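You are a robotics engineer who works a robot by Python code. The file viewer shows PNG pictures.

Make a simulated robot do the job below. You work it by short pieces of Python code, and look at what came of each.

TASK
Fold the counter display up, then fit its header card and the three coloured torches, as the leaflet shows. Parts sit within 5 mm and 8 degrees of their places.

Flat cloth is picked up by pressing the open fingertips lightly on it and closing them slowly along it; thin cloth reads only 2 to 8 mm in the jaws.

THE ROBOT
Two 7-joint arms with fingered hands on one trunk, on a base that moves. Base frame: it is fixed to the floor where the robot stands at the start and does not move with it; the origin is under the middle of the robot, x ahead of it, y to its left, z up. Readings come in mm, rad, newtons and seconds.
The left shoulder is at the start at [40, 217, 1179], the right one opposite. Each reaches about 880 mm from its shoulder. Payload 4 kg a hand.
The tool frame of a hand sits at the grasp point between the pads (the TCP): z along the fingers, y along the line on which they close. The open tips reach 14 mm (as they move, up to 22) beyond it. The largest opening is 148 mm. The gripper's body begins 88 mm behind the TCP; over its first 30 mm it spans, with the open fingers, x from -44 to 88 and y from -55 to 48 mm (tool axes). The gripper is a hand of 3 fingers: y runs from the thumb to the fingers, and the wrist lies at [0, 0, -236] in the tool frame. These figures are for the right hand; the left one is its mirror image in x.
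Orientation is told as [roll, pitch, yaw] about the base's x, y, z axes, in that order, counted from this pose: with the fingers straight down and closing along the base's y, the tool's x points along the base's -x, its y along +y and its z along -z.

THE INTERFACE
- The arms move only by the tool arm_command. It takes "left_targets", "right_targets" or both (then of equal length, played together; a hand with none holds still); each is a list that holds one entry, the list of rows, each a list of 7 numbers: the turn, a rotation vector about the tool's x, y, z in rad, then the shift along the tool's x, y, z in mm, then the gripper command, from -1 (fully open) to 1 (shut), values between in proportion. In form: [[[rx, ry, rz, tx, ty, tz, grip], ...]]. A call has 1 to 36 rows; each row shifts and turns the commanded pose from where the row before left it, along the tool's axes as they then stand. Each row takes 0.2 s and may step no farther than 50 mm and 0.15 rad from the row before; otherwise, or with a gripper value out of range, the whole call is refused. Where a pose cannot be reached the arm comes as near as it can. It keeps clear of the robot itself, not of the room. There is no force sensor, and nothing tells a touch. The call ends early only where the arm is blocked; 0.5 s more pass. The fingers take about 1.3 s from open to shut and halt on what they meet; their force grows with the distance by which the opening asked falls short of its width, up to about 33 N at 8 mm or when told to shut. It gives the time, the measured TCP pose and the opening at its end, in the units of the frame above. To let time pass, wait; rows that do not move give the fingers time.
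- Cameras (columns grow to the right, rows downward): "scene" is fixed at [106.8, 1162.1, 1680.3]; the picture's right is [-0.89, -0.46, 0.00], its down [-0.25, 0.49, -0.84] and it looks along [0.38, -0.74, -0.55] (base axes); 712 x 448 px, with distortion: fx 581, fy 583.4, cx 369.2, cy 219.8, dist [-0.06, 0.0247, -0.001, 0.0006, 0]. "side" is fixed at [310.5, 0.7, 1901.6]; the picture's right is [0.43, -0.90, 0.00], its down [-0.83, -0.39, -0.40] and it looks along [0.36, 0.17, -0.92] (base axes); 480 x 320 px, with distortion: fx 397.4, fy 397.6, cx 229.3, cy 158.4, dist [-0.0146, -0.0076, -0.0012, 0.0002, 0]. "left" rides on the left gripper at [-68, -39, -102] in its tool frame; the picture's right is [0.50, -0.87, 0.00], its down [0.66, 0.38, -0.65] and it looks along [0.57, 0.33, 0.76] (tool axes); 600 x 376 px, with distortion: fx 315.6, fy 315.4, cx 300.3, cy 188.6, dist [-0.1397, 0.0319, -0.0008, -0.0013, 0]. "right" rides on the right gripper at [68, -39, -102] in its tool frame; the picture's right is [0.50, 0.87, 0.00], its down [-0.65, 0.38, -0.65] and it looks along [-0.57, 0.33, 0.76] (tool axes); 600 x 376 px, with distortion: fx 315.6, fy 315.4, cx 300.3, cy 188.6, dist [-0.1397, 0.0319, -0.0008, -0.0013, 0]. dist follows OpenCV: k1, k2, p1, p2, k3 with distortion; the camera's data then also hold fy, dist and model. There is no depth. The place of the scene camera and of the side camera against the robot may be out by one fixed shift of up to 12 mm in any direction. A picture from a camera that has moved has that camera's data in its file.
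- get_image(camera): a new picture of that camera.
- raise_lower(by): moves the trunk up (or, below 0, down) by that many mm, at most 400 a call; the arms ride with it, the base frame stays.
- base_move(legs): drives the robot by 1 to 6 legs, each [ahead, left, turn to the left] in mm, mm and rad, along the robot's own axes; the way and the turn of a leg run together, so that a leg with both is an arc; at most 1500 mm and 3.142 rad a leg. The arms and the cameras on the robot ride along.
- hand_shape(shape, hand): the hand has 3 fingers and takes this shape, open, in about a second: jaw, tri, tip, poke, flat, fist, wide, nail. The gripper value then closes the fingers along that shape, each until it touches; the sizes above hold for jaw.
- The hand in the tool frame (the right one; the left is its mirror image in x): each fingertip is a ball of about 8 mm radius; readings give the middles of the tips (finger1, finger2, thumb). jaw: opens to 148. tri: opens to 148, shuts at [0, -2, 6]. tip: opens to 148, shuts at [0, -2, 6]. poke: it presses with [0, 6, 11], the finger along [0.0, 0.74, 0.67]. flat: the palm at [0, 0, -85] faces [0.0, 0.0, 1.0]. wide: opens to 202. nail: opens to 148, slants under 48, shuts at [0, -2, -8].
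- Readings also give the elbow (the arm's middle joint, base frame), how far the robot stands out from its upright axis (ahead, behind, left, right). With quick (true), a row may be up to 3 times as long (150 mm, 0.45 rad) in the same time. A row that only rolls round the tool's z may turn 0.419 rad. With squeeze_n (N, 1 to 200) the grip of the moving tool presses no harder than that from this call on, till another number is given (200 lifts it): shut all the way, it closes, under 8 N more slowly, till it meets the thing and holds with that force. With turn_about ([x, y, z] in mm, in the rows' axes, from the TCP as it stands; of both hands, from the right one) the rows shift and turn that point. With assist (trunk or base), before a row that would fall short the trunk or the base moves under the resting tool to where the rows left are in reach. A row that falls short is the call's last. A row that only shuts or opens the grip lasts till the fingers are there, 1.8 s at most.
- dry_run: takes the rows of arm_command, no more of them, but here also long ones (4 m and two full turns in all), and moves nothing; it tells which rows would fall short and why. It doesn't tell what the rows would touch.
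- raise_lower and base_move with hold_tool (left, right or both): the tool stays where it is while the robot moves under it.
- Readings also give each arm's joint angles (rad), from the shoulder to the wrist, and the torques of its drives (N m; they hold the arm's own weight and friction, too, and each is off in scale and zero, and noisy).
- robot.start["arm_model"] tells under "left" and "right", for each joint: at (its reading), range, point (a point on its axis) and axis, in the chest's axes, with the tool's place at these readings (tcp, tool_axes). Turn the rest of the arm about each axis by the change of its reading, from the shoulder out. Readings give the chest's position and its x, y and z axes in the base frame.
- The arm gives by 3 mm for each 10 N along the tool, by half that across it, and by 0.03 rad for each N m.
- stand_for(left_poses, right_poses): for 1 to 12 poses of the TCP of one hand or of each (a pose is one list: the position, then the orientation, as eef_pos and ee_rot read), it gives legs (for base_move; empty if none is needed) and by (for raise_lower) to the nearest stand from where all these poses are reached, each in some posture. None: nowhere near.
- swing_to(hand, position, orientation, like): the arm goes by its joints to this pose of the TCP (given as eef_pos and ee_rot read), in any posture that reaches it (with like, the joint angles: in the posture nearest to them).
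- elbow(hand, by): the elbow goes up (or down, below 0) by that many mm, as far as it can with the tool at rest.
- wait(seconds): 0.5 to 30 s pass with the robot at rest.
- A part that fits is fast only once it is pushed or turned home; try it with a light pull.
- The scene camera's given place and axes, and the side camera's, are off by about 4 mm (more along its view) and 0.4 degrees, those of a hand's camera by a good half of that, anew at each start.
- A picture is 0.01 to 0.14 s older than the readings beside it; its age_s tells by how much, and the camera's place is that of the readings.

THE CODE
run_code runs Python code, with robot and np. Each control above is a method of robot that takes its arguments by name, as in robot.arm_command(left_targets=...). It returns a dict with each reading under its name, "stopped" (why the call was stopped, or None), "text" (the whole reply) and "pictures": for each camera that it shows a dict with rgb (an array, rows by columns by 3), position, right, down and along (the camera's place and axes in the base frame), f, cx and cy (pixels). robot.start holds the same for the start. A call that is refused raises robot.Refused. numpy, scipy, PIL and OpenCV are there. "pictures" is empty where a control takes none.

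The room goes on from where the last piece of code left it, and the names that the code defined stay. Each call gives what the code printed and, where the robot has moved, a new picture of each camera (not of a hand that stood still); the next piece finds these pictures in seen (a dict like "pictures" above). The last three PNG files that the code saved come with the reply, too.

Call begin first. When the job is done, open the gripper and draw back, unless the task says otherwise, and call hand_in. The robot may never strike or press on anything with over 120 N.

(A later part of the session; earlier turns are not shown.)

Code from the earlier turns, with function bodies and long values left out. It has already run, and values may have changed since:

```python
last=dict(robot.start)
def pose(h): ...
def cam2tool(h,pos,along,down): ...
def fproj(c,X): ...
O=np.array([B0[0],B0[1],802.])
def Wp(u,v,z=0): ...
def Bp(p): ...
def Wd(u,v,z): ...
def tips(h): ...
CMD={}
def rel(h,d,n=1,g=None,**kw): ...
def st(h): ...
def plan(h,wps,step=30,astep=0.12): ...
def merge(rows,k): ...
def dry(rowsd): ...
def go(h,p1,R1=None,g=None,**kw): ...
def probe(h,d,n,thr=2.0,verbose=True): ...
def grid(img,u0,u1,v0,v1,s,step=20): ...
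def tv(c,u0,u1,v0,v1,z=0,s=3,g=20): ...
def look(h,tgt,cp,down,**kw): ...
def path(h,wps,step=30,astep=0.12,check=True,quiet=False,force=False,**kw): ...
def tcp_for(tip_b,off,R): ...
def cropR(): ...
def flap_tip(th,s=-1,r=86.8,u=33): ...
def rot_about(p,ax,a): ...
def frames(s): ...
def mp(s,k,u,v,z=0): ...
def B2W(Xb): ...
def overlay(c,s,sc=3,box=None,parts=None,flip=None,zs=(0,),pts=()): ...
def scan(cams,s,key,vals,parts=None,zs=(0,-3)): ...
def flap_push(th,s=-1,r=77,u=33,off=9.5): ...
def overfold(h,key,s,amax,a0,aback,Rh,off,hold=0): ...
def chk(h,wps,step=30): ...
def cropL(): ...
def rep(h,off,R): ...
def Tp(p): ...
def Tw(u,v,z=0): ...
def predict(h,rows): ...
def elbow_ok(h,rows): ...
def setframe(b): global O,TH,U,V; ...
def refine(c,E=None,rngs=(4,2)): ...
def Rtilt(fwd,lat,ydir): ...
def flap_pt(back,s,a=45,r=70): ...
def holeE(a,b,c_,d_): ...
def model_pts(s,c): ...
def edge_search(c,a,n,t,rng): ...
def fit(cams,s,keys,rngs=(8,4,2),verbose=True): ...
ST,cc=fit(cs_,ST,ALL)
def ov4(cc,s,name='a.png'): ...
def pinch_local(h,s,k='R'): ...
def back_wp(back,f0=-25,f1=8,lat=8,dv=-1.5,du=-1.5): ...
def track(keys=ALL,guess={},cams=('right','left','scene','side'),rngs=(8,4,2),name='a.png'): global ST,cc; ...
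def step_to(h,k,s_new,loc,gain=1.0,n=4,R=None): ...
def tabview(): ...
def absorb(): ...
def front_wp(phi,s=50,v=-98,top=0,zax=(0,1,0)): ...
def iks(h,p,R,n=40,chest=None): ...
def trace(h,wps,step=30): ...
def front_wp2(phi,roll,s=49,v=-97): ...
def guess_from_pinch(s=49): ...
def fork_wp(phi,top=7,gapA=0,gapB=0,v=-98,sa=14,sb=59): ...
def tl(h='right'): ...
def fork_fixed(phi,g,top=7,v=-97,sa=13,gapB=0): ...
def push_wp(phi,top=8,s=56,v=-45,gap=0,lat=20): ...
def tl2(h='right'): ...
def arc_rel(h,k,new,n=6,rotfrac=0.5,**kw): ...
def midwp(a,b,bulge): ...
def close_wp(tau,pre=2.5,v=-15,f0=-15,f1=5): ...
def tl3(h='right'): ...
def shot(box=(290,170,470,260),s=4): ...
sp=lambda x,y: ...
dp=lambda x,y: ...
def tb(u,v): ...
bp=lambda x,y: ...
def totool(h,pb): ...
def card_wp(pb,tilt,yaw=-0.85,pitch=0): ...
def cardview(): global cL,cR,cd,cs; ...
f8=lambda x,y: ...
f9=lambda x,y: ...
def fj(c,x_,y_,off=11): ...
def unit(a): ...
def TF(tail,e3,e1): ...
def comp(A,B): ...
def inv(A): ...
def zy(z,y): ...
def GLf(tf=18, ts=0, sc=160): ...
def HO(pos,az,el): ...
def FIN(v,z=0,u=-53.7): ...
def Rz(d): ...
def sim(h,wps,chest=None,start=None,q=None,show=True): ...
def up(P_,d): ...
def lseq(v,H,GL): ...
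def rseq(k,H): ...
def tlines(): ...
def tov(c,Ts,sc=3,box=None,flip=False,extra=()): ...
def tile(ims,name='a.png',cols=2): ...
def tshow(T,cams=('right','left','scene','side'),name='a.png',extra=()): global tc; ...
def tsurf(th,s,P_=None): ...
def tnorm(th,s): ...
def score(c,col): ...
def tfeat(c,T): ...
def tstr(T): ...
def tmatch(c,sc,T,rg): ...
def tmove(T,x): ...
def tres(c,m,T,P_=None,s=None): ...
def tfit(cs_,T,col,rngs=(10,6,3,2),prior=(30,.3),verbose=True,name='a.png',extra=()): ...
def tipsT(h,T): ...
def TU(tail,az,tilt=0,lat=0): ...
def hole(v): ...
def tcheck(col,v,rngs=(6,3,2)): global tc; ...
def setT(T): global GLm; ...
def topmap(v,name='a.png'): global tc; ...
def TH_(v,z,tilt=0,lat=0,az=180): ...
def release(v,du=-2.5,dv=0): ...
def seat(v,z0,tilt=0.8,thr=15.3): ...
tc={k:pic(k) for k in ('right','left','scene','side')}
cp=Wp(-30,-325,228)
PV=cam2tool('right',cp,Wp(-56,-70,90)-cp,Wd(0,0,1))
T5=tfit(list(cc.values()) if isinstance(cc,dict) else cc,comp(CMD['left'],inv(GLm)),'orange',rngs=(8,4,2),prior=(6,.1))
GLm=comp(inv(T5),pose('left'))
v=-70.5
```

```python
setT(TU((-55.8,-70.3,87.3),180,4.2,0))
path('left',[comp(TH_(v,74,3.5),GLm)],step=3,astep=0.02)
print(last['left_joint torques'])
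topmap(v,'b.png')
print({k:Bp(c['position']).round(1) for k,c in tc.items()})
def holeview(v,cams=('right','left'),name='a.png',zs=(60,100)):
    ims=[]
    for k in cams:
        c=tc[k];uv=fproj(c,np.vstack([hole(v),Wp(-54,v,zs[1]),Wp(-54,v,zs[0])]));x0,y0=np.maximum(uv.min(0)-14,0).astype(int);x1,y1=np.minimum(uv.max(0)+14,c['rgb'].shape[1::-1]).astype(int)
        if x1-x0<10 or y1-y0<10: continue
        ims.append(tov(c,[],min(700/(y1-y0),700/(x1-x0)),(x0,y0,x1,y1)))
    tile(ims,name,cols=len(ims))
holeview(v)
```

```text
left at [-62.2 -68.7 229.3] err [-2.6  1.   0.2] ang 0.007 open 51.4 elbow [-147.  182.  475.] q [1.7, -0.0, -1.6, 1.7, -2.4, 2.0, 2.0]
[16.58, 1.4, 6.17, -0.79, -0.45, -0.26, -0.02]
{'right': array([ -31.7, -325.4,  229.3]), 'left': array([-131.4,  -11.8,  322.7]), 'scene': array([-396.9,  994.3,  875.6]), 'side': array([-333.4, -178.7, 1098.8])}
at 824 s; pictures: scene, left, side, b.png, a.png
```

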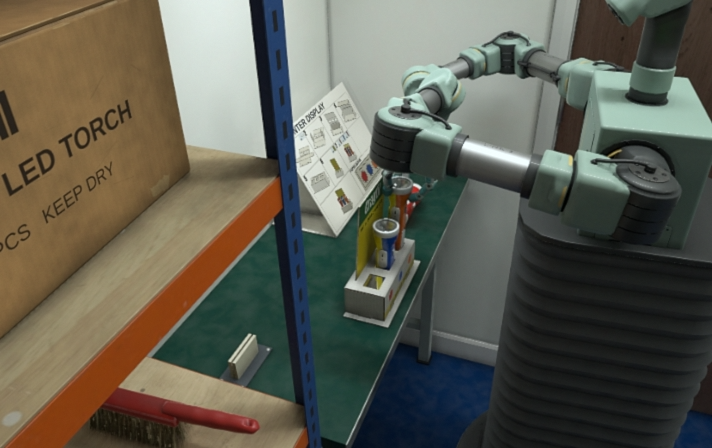

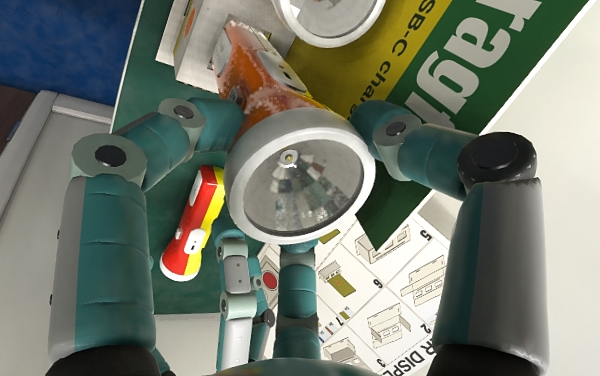

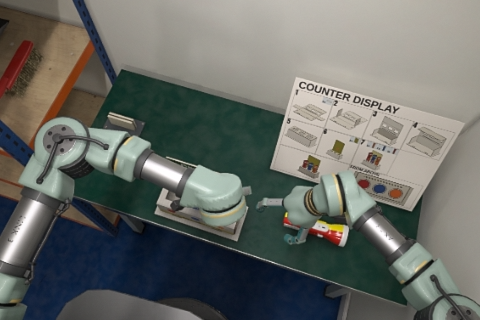

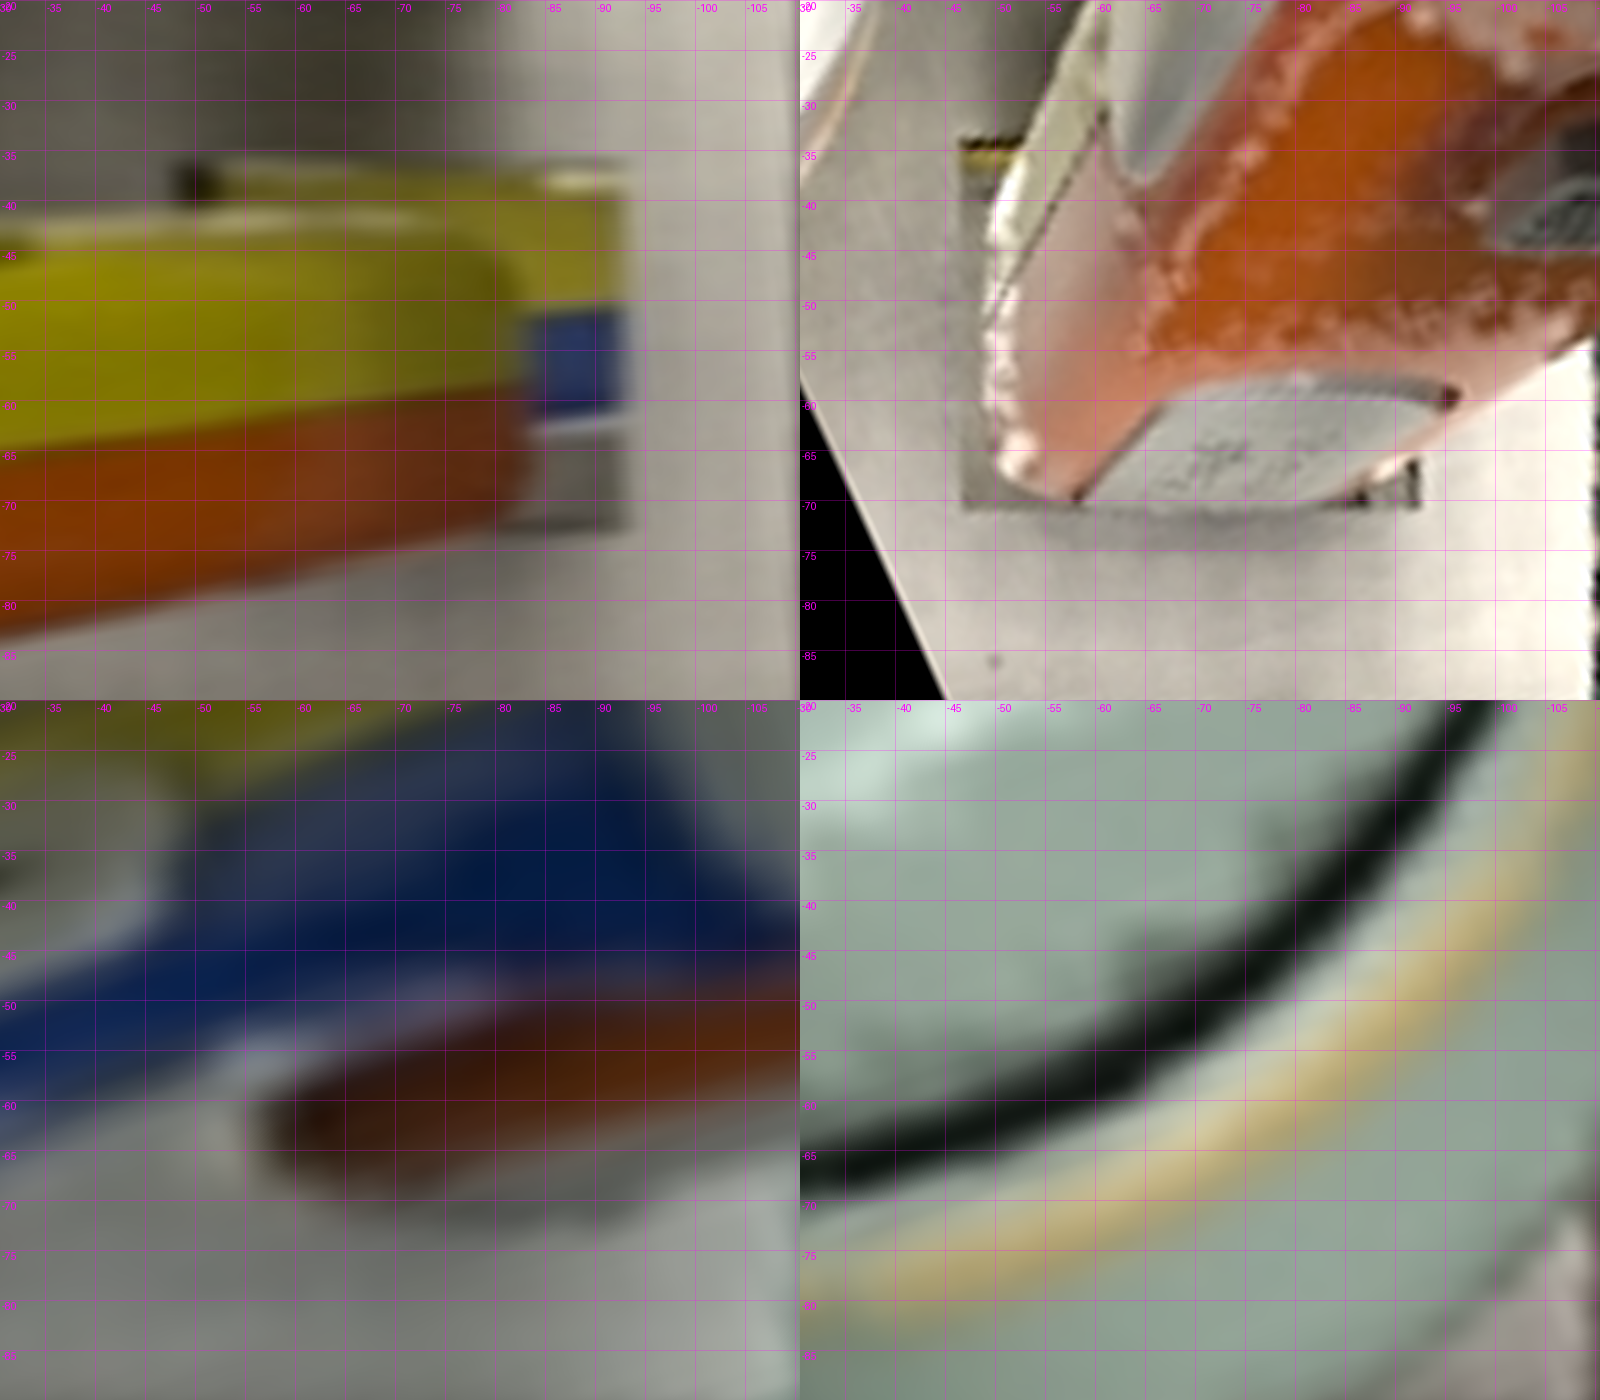

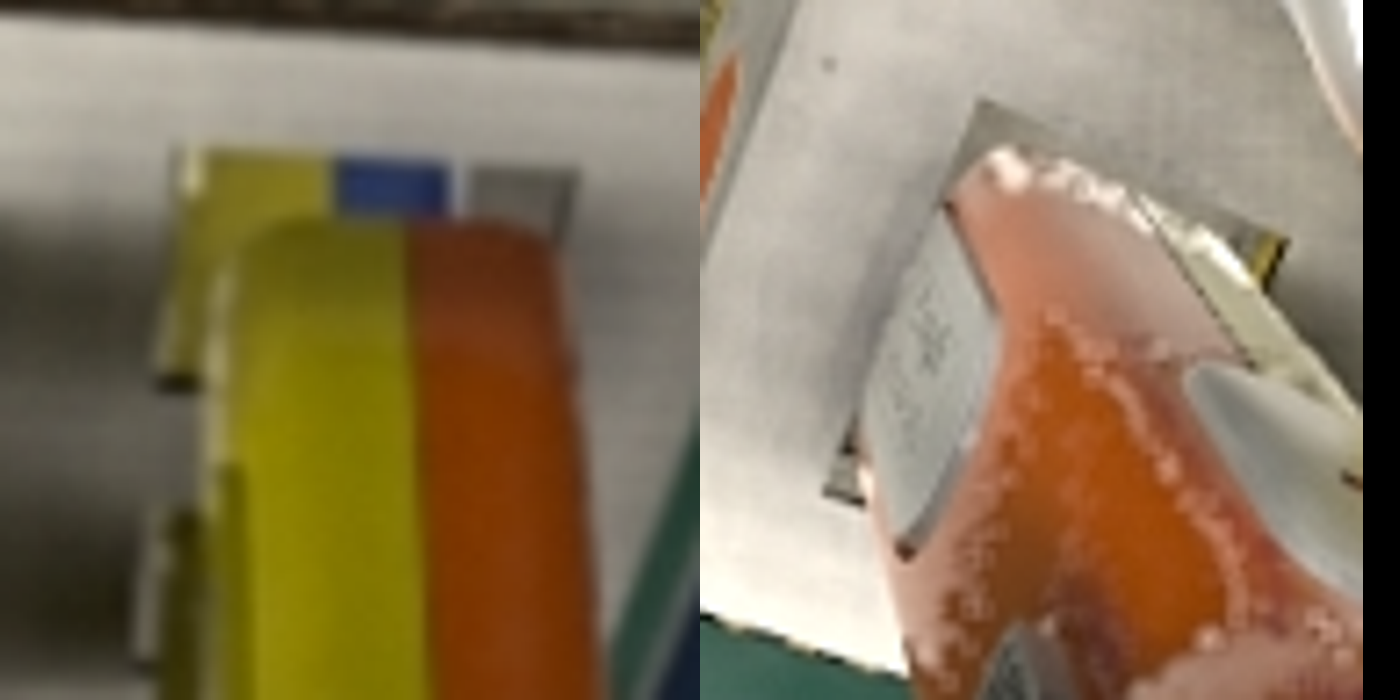

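```python
rel('left',(2.6,-0.6,0));st('left');print(last['left_joint torques'])
topmap(v,'b.png');holeview(v)
```

```text
left at [-58.2 -70.4 230.1] err [-1.2 -0.2  1. ] ang 0.007 open 51.4 elbow [-143.  180.  474.] q [1.7, -0.0, -1.6, 1.7, -2.4, 2.0, 2.0]
[17.26, 0.51, 6.38, -0.49, -0.3, -0.14, -0.11]
at 825 s; pictures: scene, side, b.png, a.png
```

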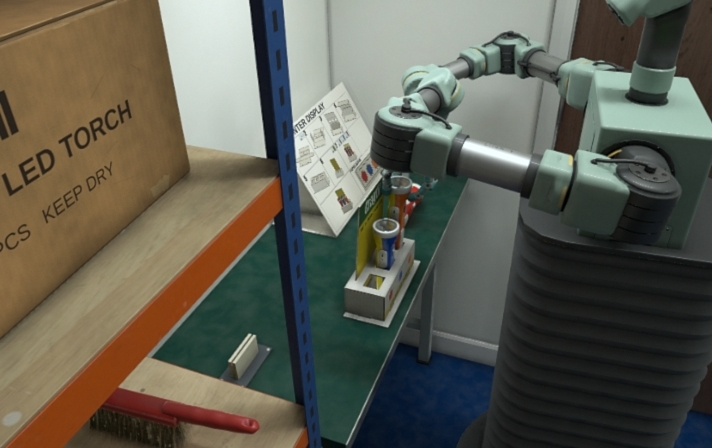

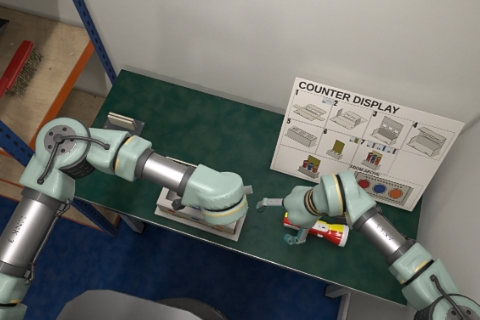

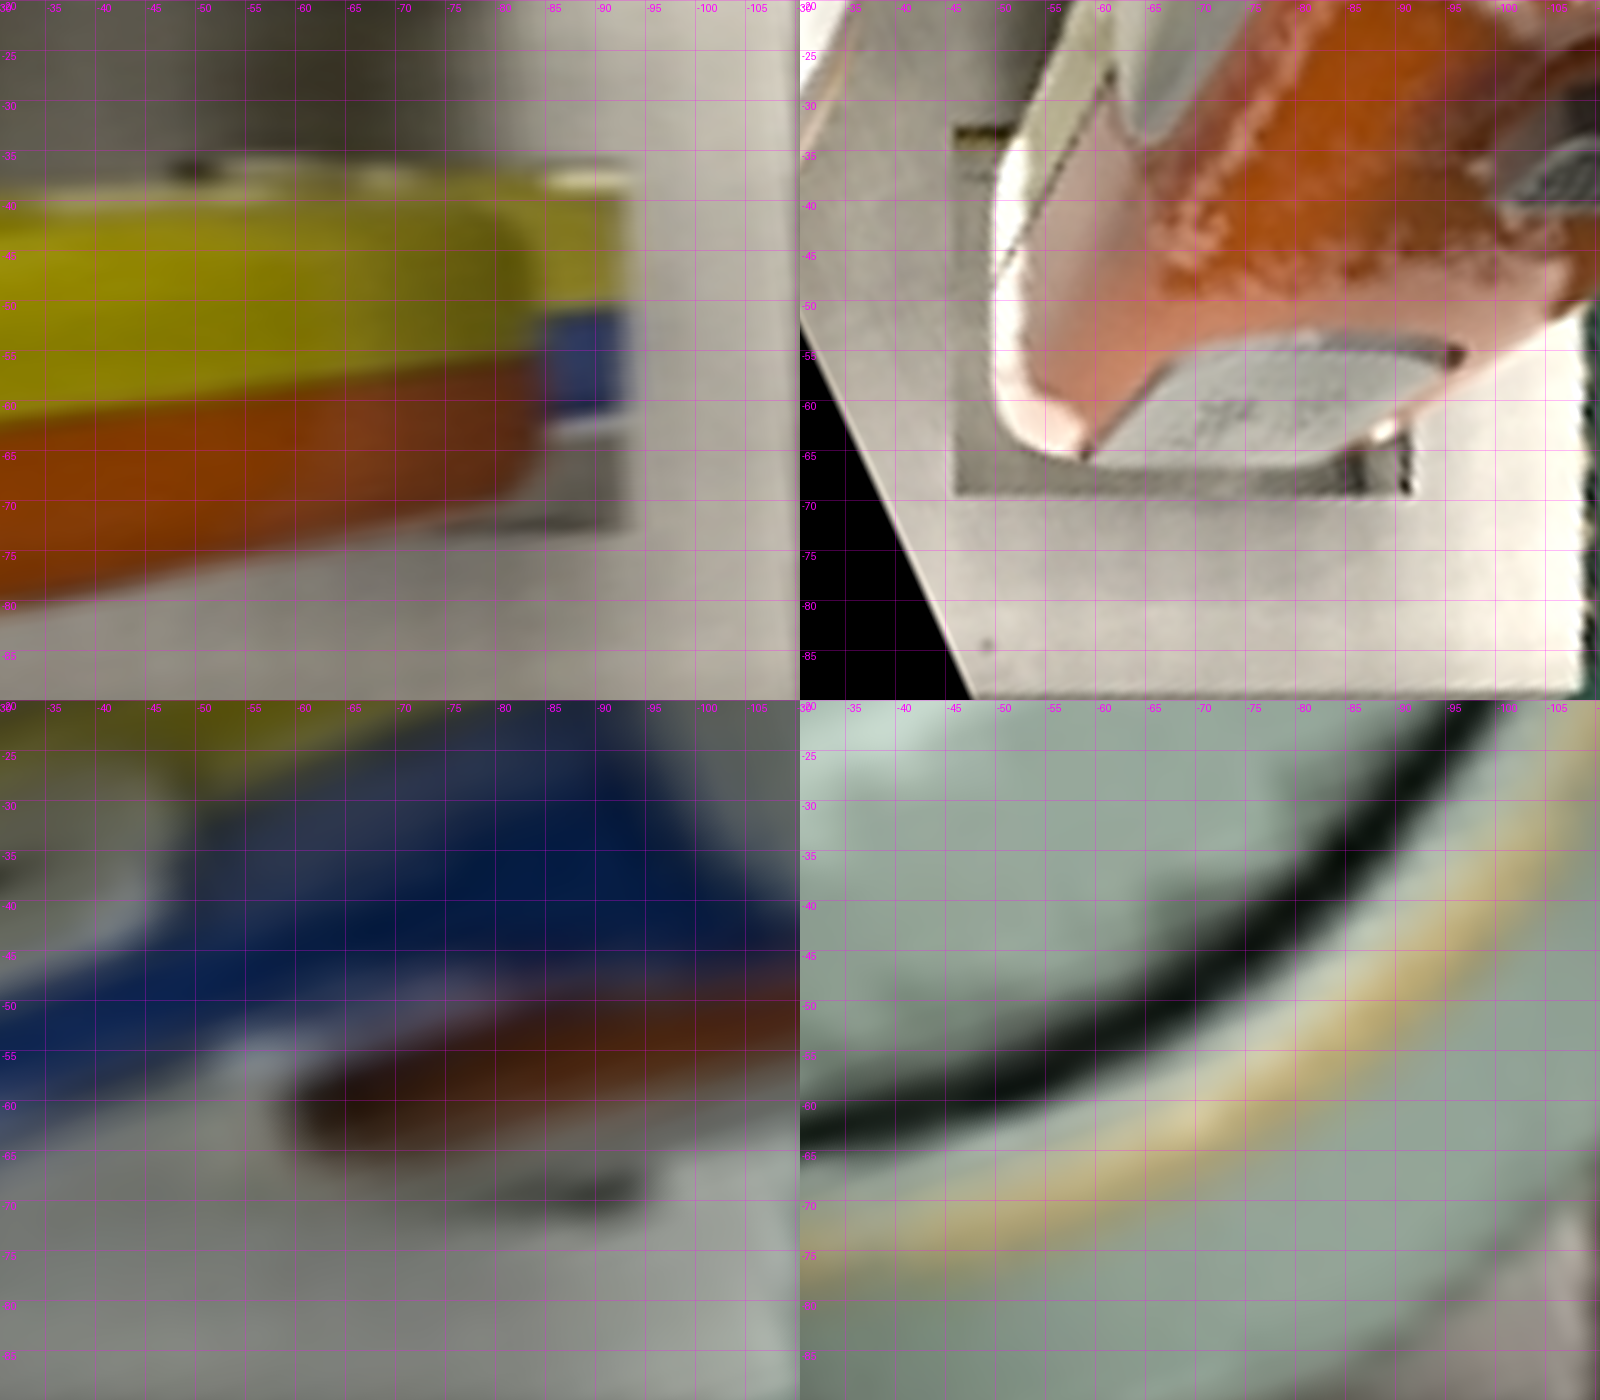

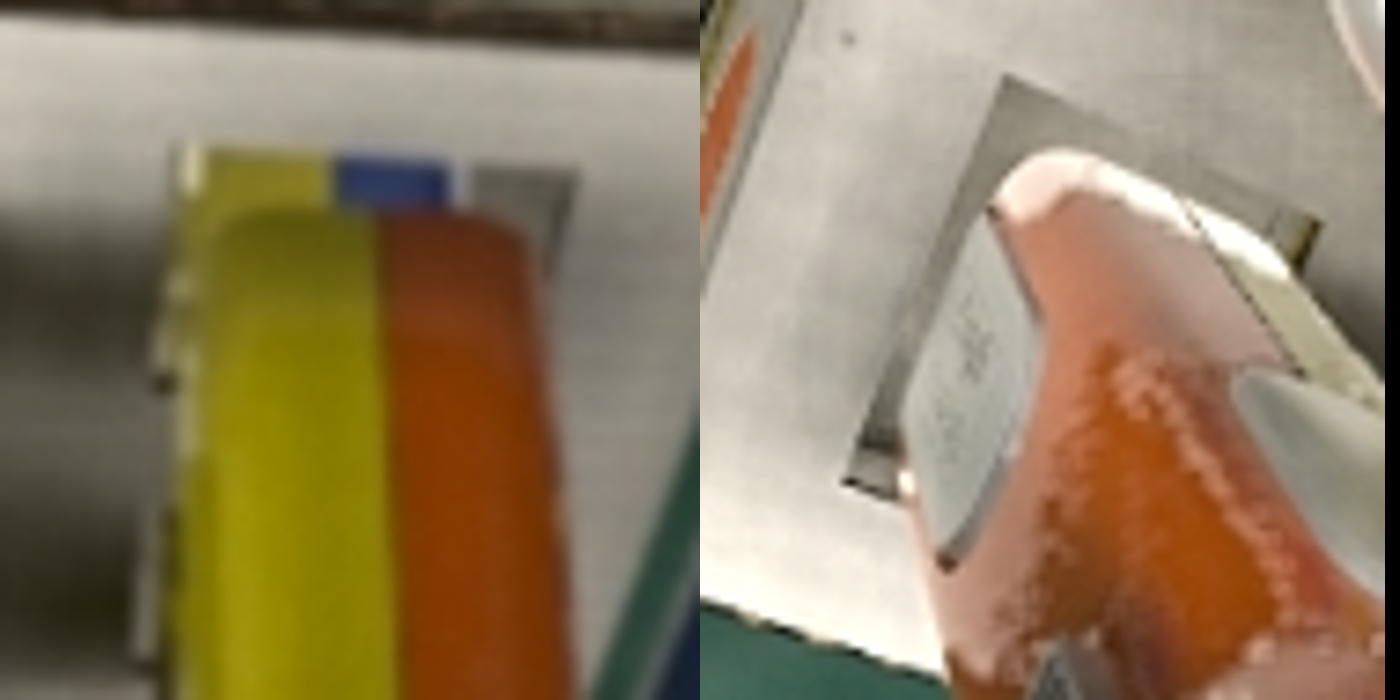

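```python
setT(TU((-54.6,-70.9,73.7),180,3.5,0))
def desc(v,zs,tilt,lat=0,thr=15.0):
    for z_ in zs:
        tl=tilt(z_) if callable(tilt) else tilt
        path('left',[comp(TH_(v,z_,tl,lat),GLm)],step=3,astep=0.02,quiet=True,check=False);tq=last['left_joint torques']
        print(z_,Bp(pose('left')[0]).round(1),Bp(pose('left')[0]-CMD['left'][0]+O).round(1),tq)
        if tq[0]<thr: print('contact');return z_
desc(v,[72,70,68,66,64,62],3.5)
topmap(v,'b.png');holeview(v)
```

```text
72 [-57.6 -69.2 227.4] [-1.2  0.7 -0. ] [16.72, 1.83, 6.75, -0.59, -0.42, -0.12, 0.07]
70 [-57.6 -69.2 227.3] [-1.3  0.7  1.9] [16.2, 0.66, 6.14, -0.76, -0.43, -0.22, 0.05]
68 [-55.6 -69.3 225.4] [0.7 0.5 2. ] [15.87, 0.31, 5.93, -0.42, -0.33, -0.11, 0.06]
66 [-57.3 -71.  224. ] [-1.2 -1.2  2.6] [13.78, 1.01, 4.33, 0.01, -0.05, -0.18, 0.08]
contact
at 827 s; pictures: scene, left, side, b.png, a.png
```

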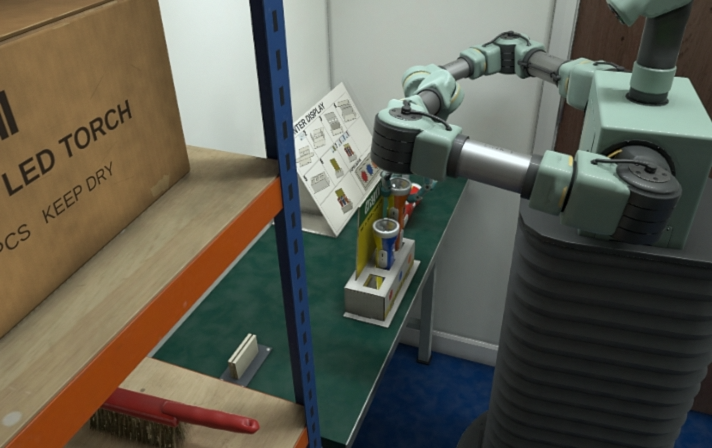

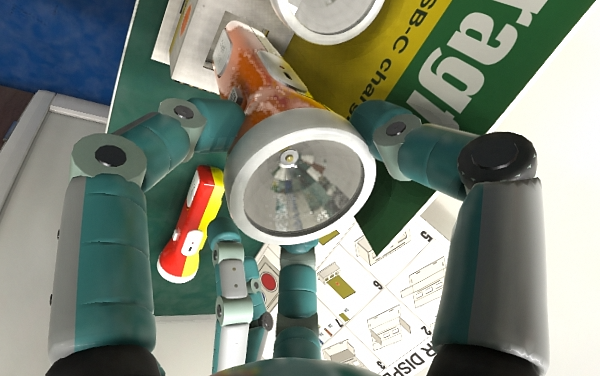

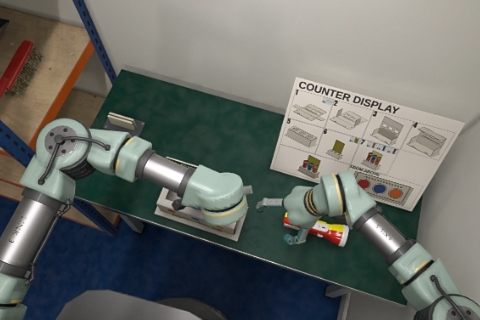

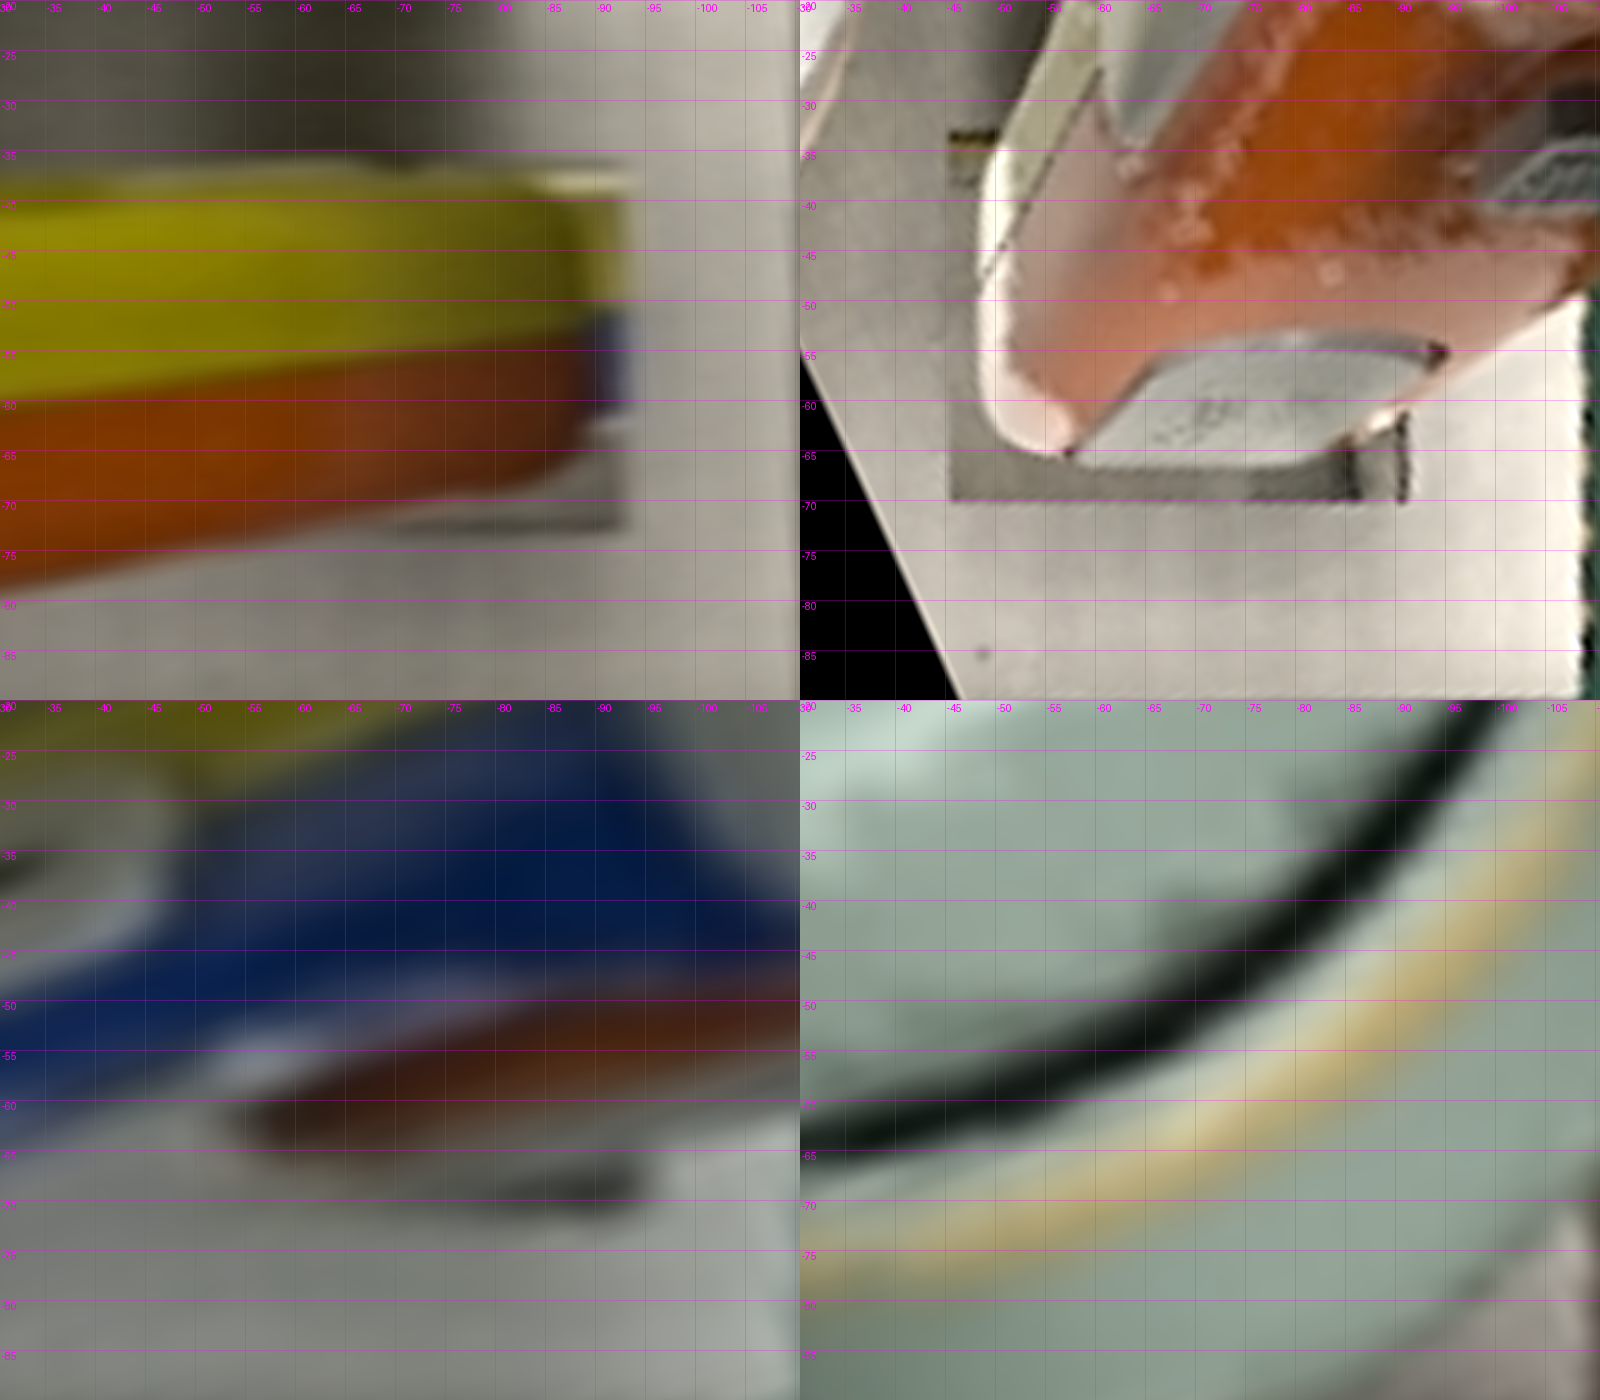

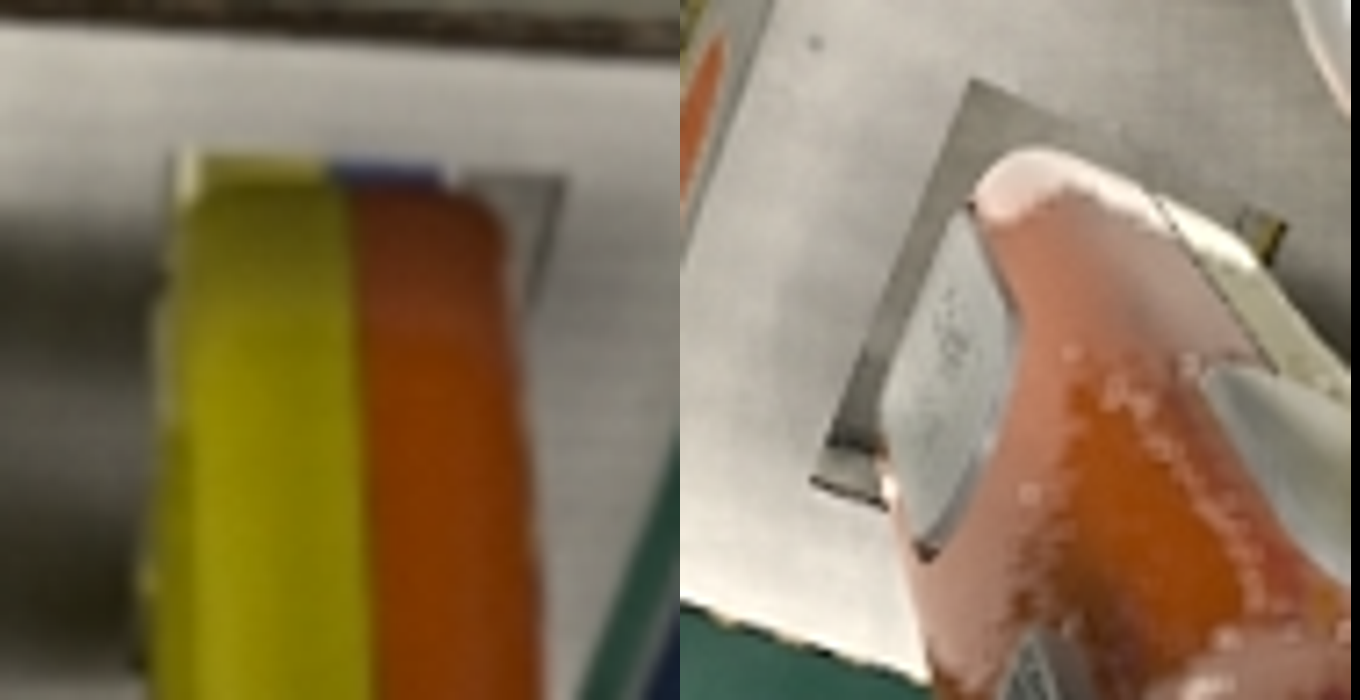

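```python
rel('left',(0,0,4));rel('left',(-1.9,0,0));st('left');print(last['left_joint torques'])
setT(TH_(v,72,3.5))
desc(v,[70,68,66,64,62,60],3.5)
topmap(v,'b.png');holeview(v)
```

```text
left at [-58.8 -69.4 226.1] err [-0.8  0.5  0.7] ang 0.005 open 51.4 elbow [-144.  181.  470.] q [1.7, -0.0, -1.6, 1.7, -2.5, 2.0, 2.0]
[16.84, 0.66, 6.11, -0.04, -0.16, 0.09, 0.08]
70 [-59.5 -69.4 223.4] [-1.6  0.5 -0. ] [16.27, 0.2, 6.64, -0.41, -0.32, -0.17, 0.01]
68 [-56.2 -69.8 222. ] [1.5 0.1 0.6] [16.9, 0.43, 6.92, -0.11, -0.38, -0.1, -0.03]
66 [-58.7 -70.3 220.1] [-1.1 -0.4  0.7] [16.62, 0.53, 6.47, -0.53, -0.41, -0.17, 0.01]
64 [-57.2 -71.7 218. ] [ 0.3 -1.9  0.6] [16.05, 0.57, 6.12, -0.71, -0.45, -0.14, 0.07]
62 [-57.3 -69.7 215.5] [0.1 0.1 0.1] [16.28, 1.41, 7.19, -0.09, -0.33, -0.07, 0.03]
60 [-57.3 -70.1 214.4] [-0.  -0.3  1. ] [16.59, 0.55, 6.67, -0.32, -0.4, -0.14, 0.01]
at 831 s; pictures: scene, left, side, b.png, a.png
```

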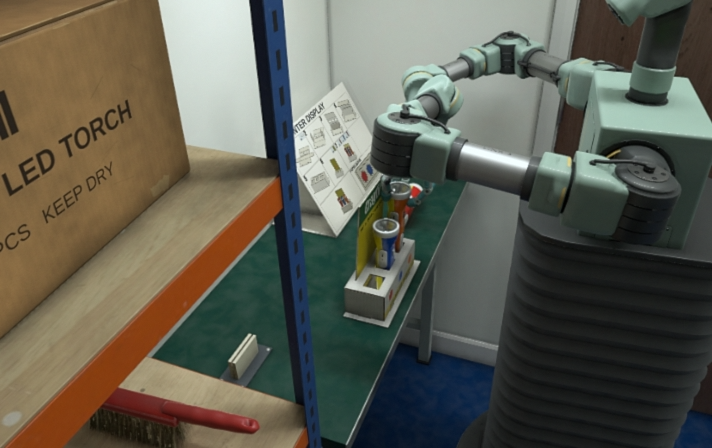

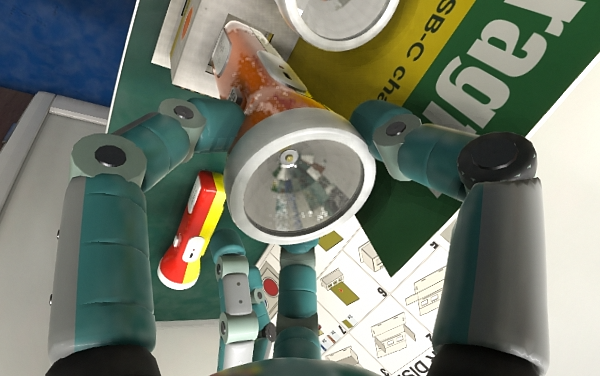

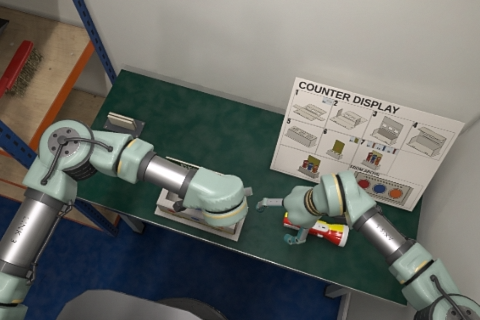

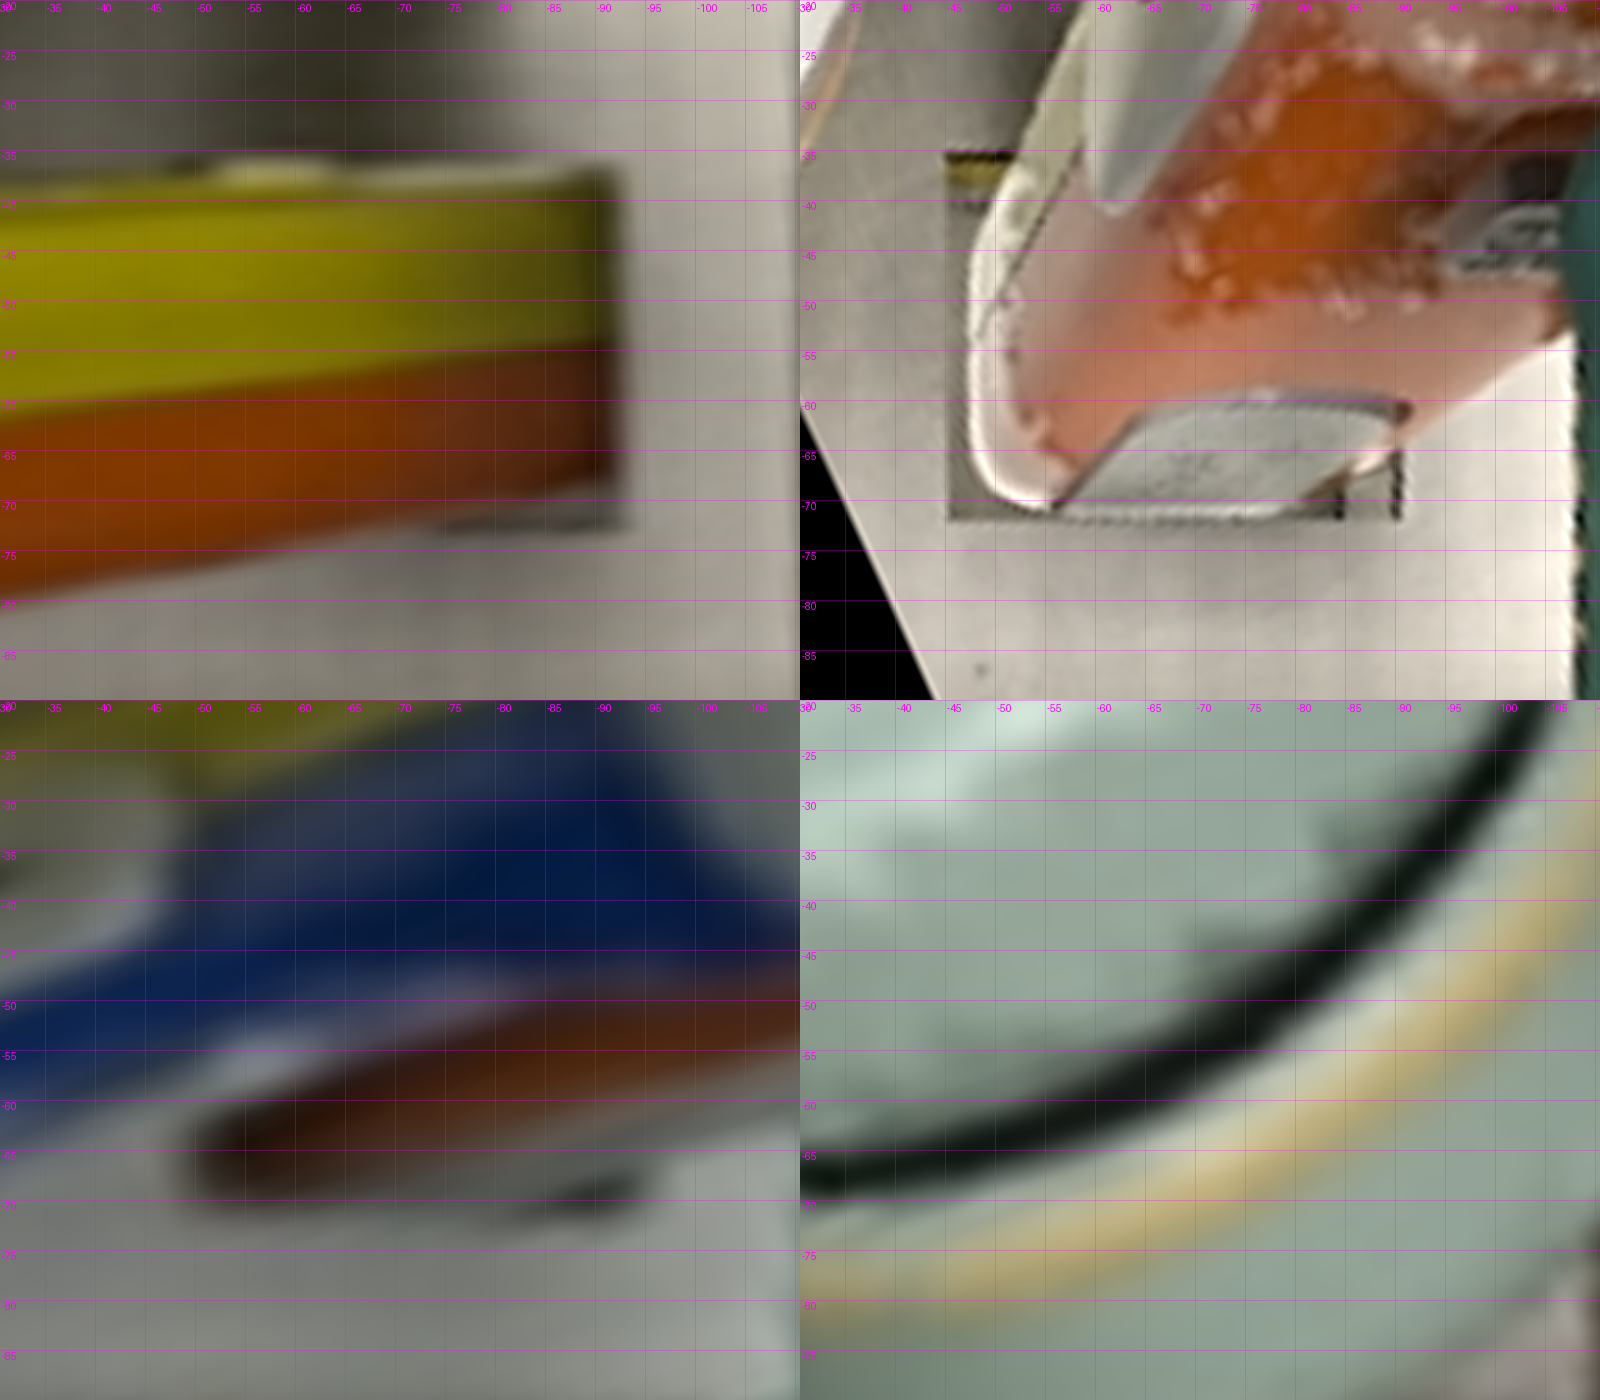

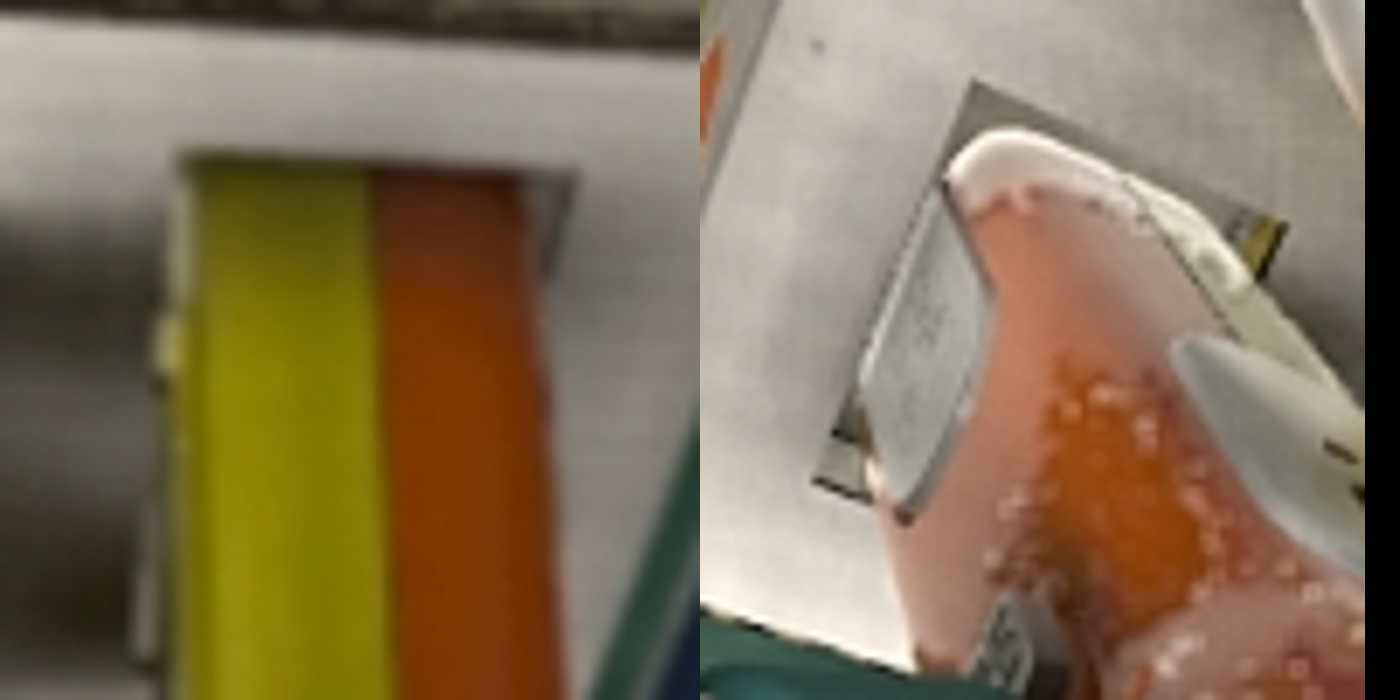

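```python
setT(TH_(v,57.3,2.0))
zc=desc(v,np.arange(55,24,-2.5),1.8)
topmap(v,'b.png');holeview(v)
```

```text
55.0 [-57.2 -72.  211.8] [-0.5 -2.1  0.6] [16.21, 0.42, 6.14, -0.25, -0.36, -0.09, 0.03]
52.5 [-57.7 -72.1 209.8] [-1.1 -2.3  1.1] [16.5, 1.29, 6.82, 0.0, -0.37, -0.16, 0.04]
50.0 [-57.3 -69.8 206.5] [-0.8  0.   0.3] [16.73, 1.41, 6.46, -0.32, -0.47, -0.06, 0.02]
47.5 [-58.5 -71.7 203.7] [-2.1 -1.9  0. ] [16.05, -0.15, 6.51, -0.08, -0.39, 0.01, 0.02]
45.0 [-55.5 -71.2 201.1] [ 0.9 -1.3 -0.1] [17.19, 0.12, 6.83, -0.3, -0.37, -0.02, 0.01]
42.5 [-56.6 -70.3 200. ] [-0.3 -0.5  1.3] [16.43, 0.07, 6.78, -0.28, -0.39, -0.15, 0.01]
40.0 [-57.3 -72.4 196.7] [-1.1 -2.6  0.5] [16.68, 1.12, 6.34, 0.22, -0.42, -0.2, 0.01]
37.5 [-56.6 -69.6 194.2] [-0.5  0.2  0.5] [16.5, 0.46, 6.95, -0.55, -0.21, -0.16, -0.01]
35.0 [-57.2 -70.1 191. ] [-1.1 -0.3 -0.2] [16.98, -0.45, 6.56, -0.62, -0.34, -0.16, 0.06]
32.5 [-56.4 -70.7 188.4] [-0.5 -0.9 -0.3] [16.56, 0.95, 6.63, -0.27, -0.41, -0.12, 0.04]
30.0 [-57.1 -68.6 185.7] [-1.2  1.2 -0.5] [16.35, 1.0, 6.68, 0.42, -0.41, -0.12, 0.06]
27.5 [-57.6 -68.5 184.5] [-1.8  1.3  0.8] [16.12, 0.13, 6.57, -0.39, -0.38, -0.16, 0.07]
25.0 [-56.  -70.8 180.4] [-0.3 -0.9 -0.8] [16.93, -0.11, 6.96, -0.42, -0.24, 0.02, -0.02]
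at 839 s; pictures: scene, left, side, b.png, a.png
```

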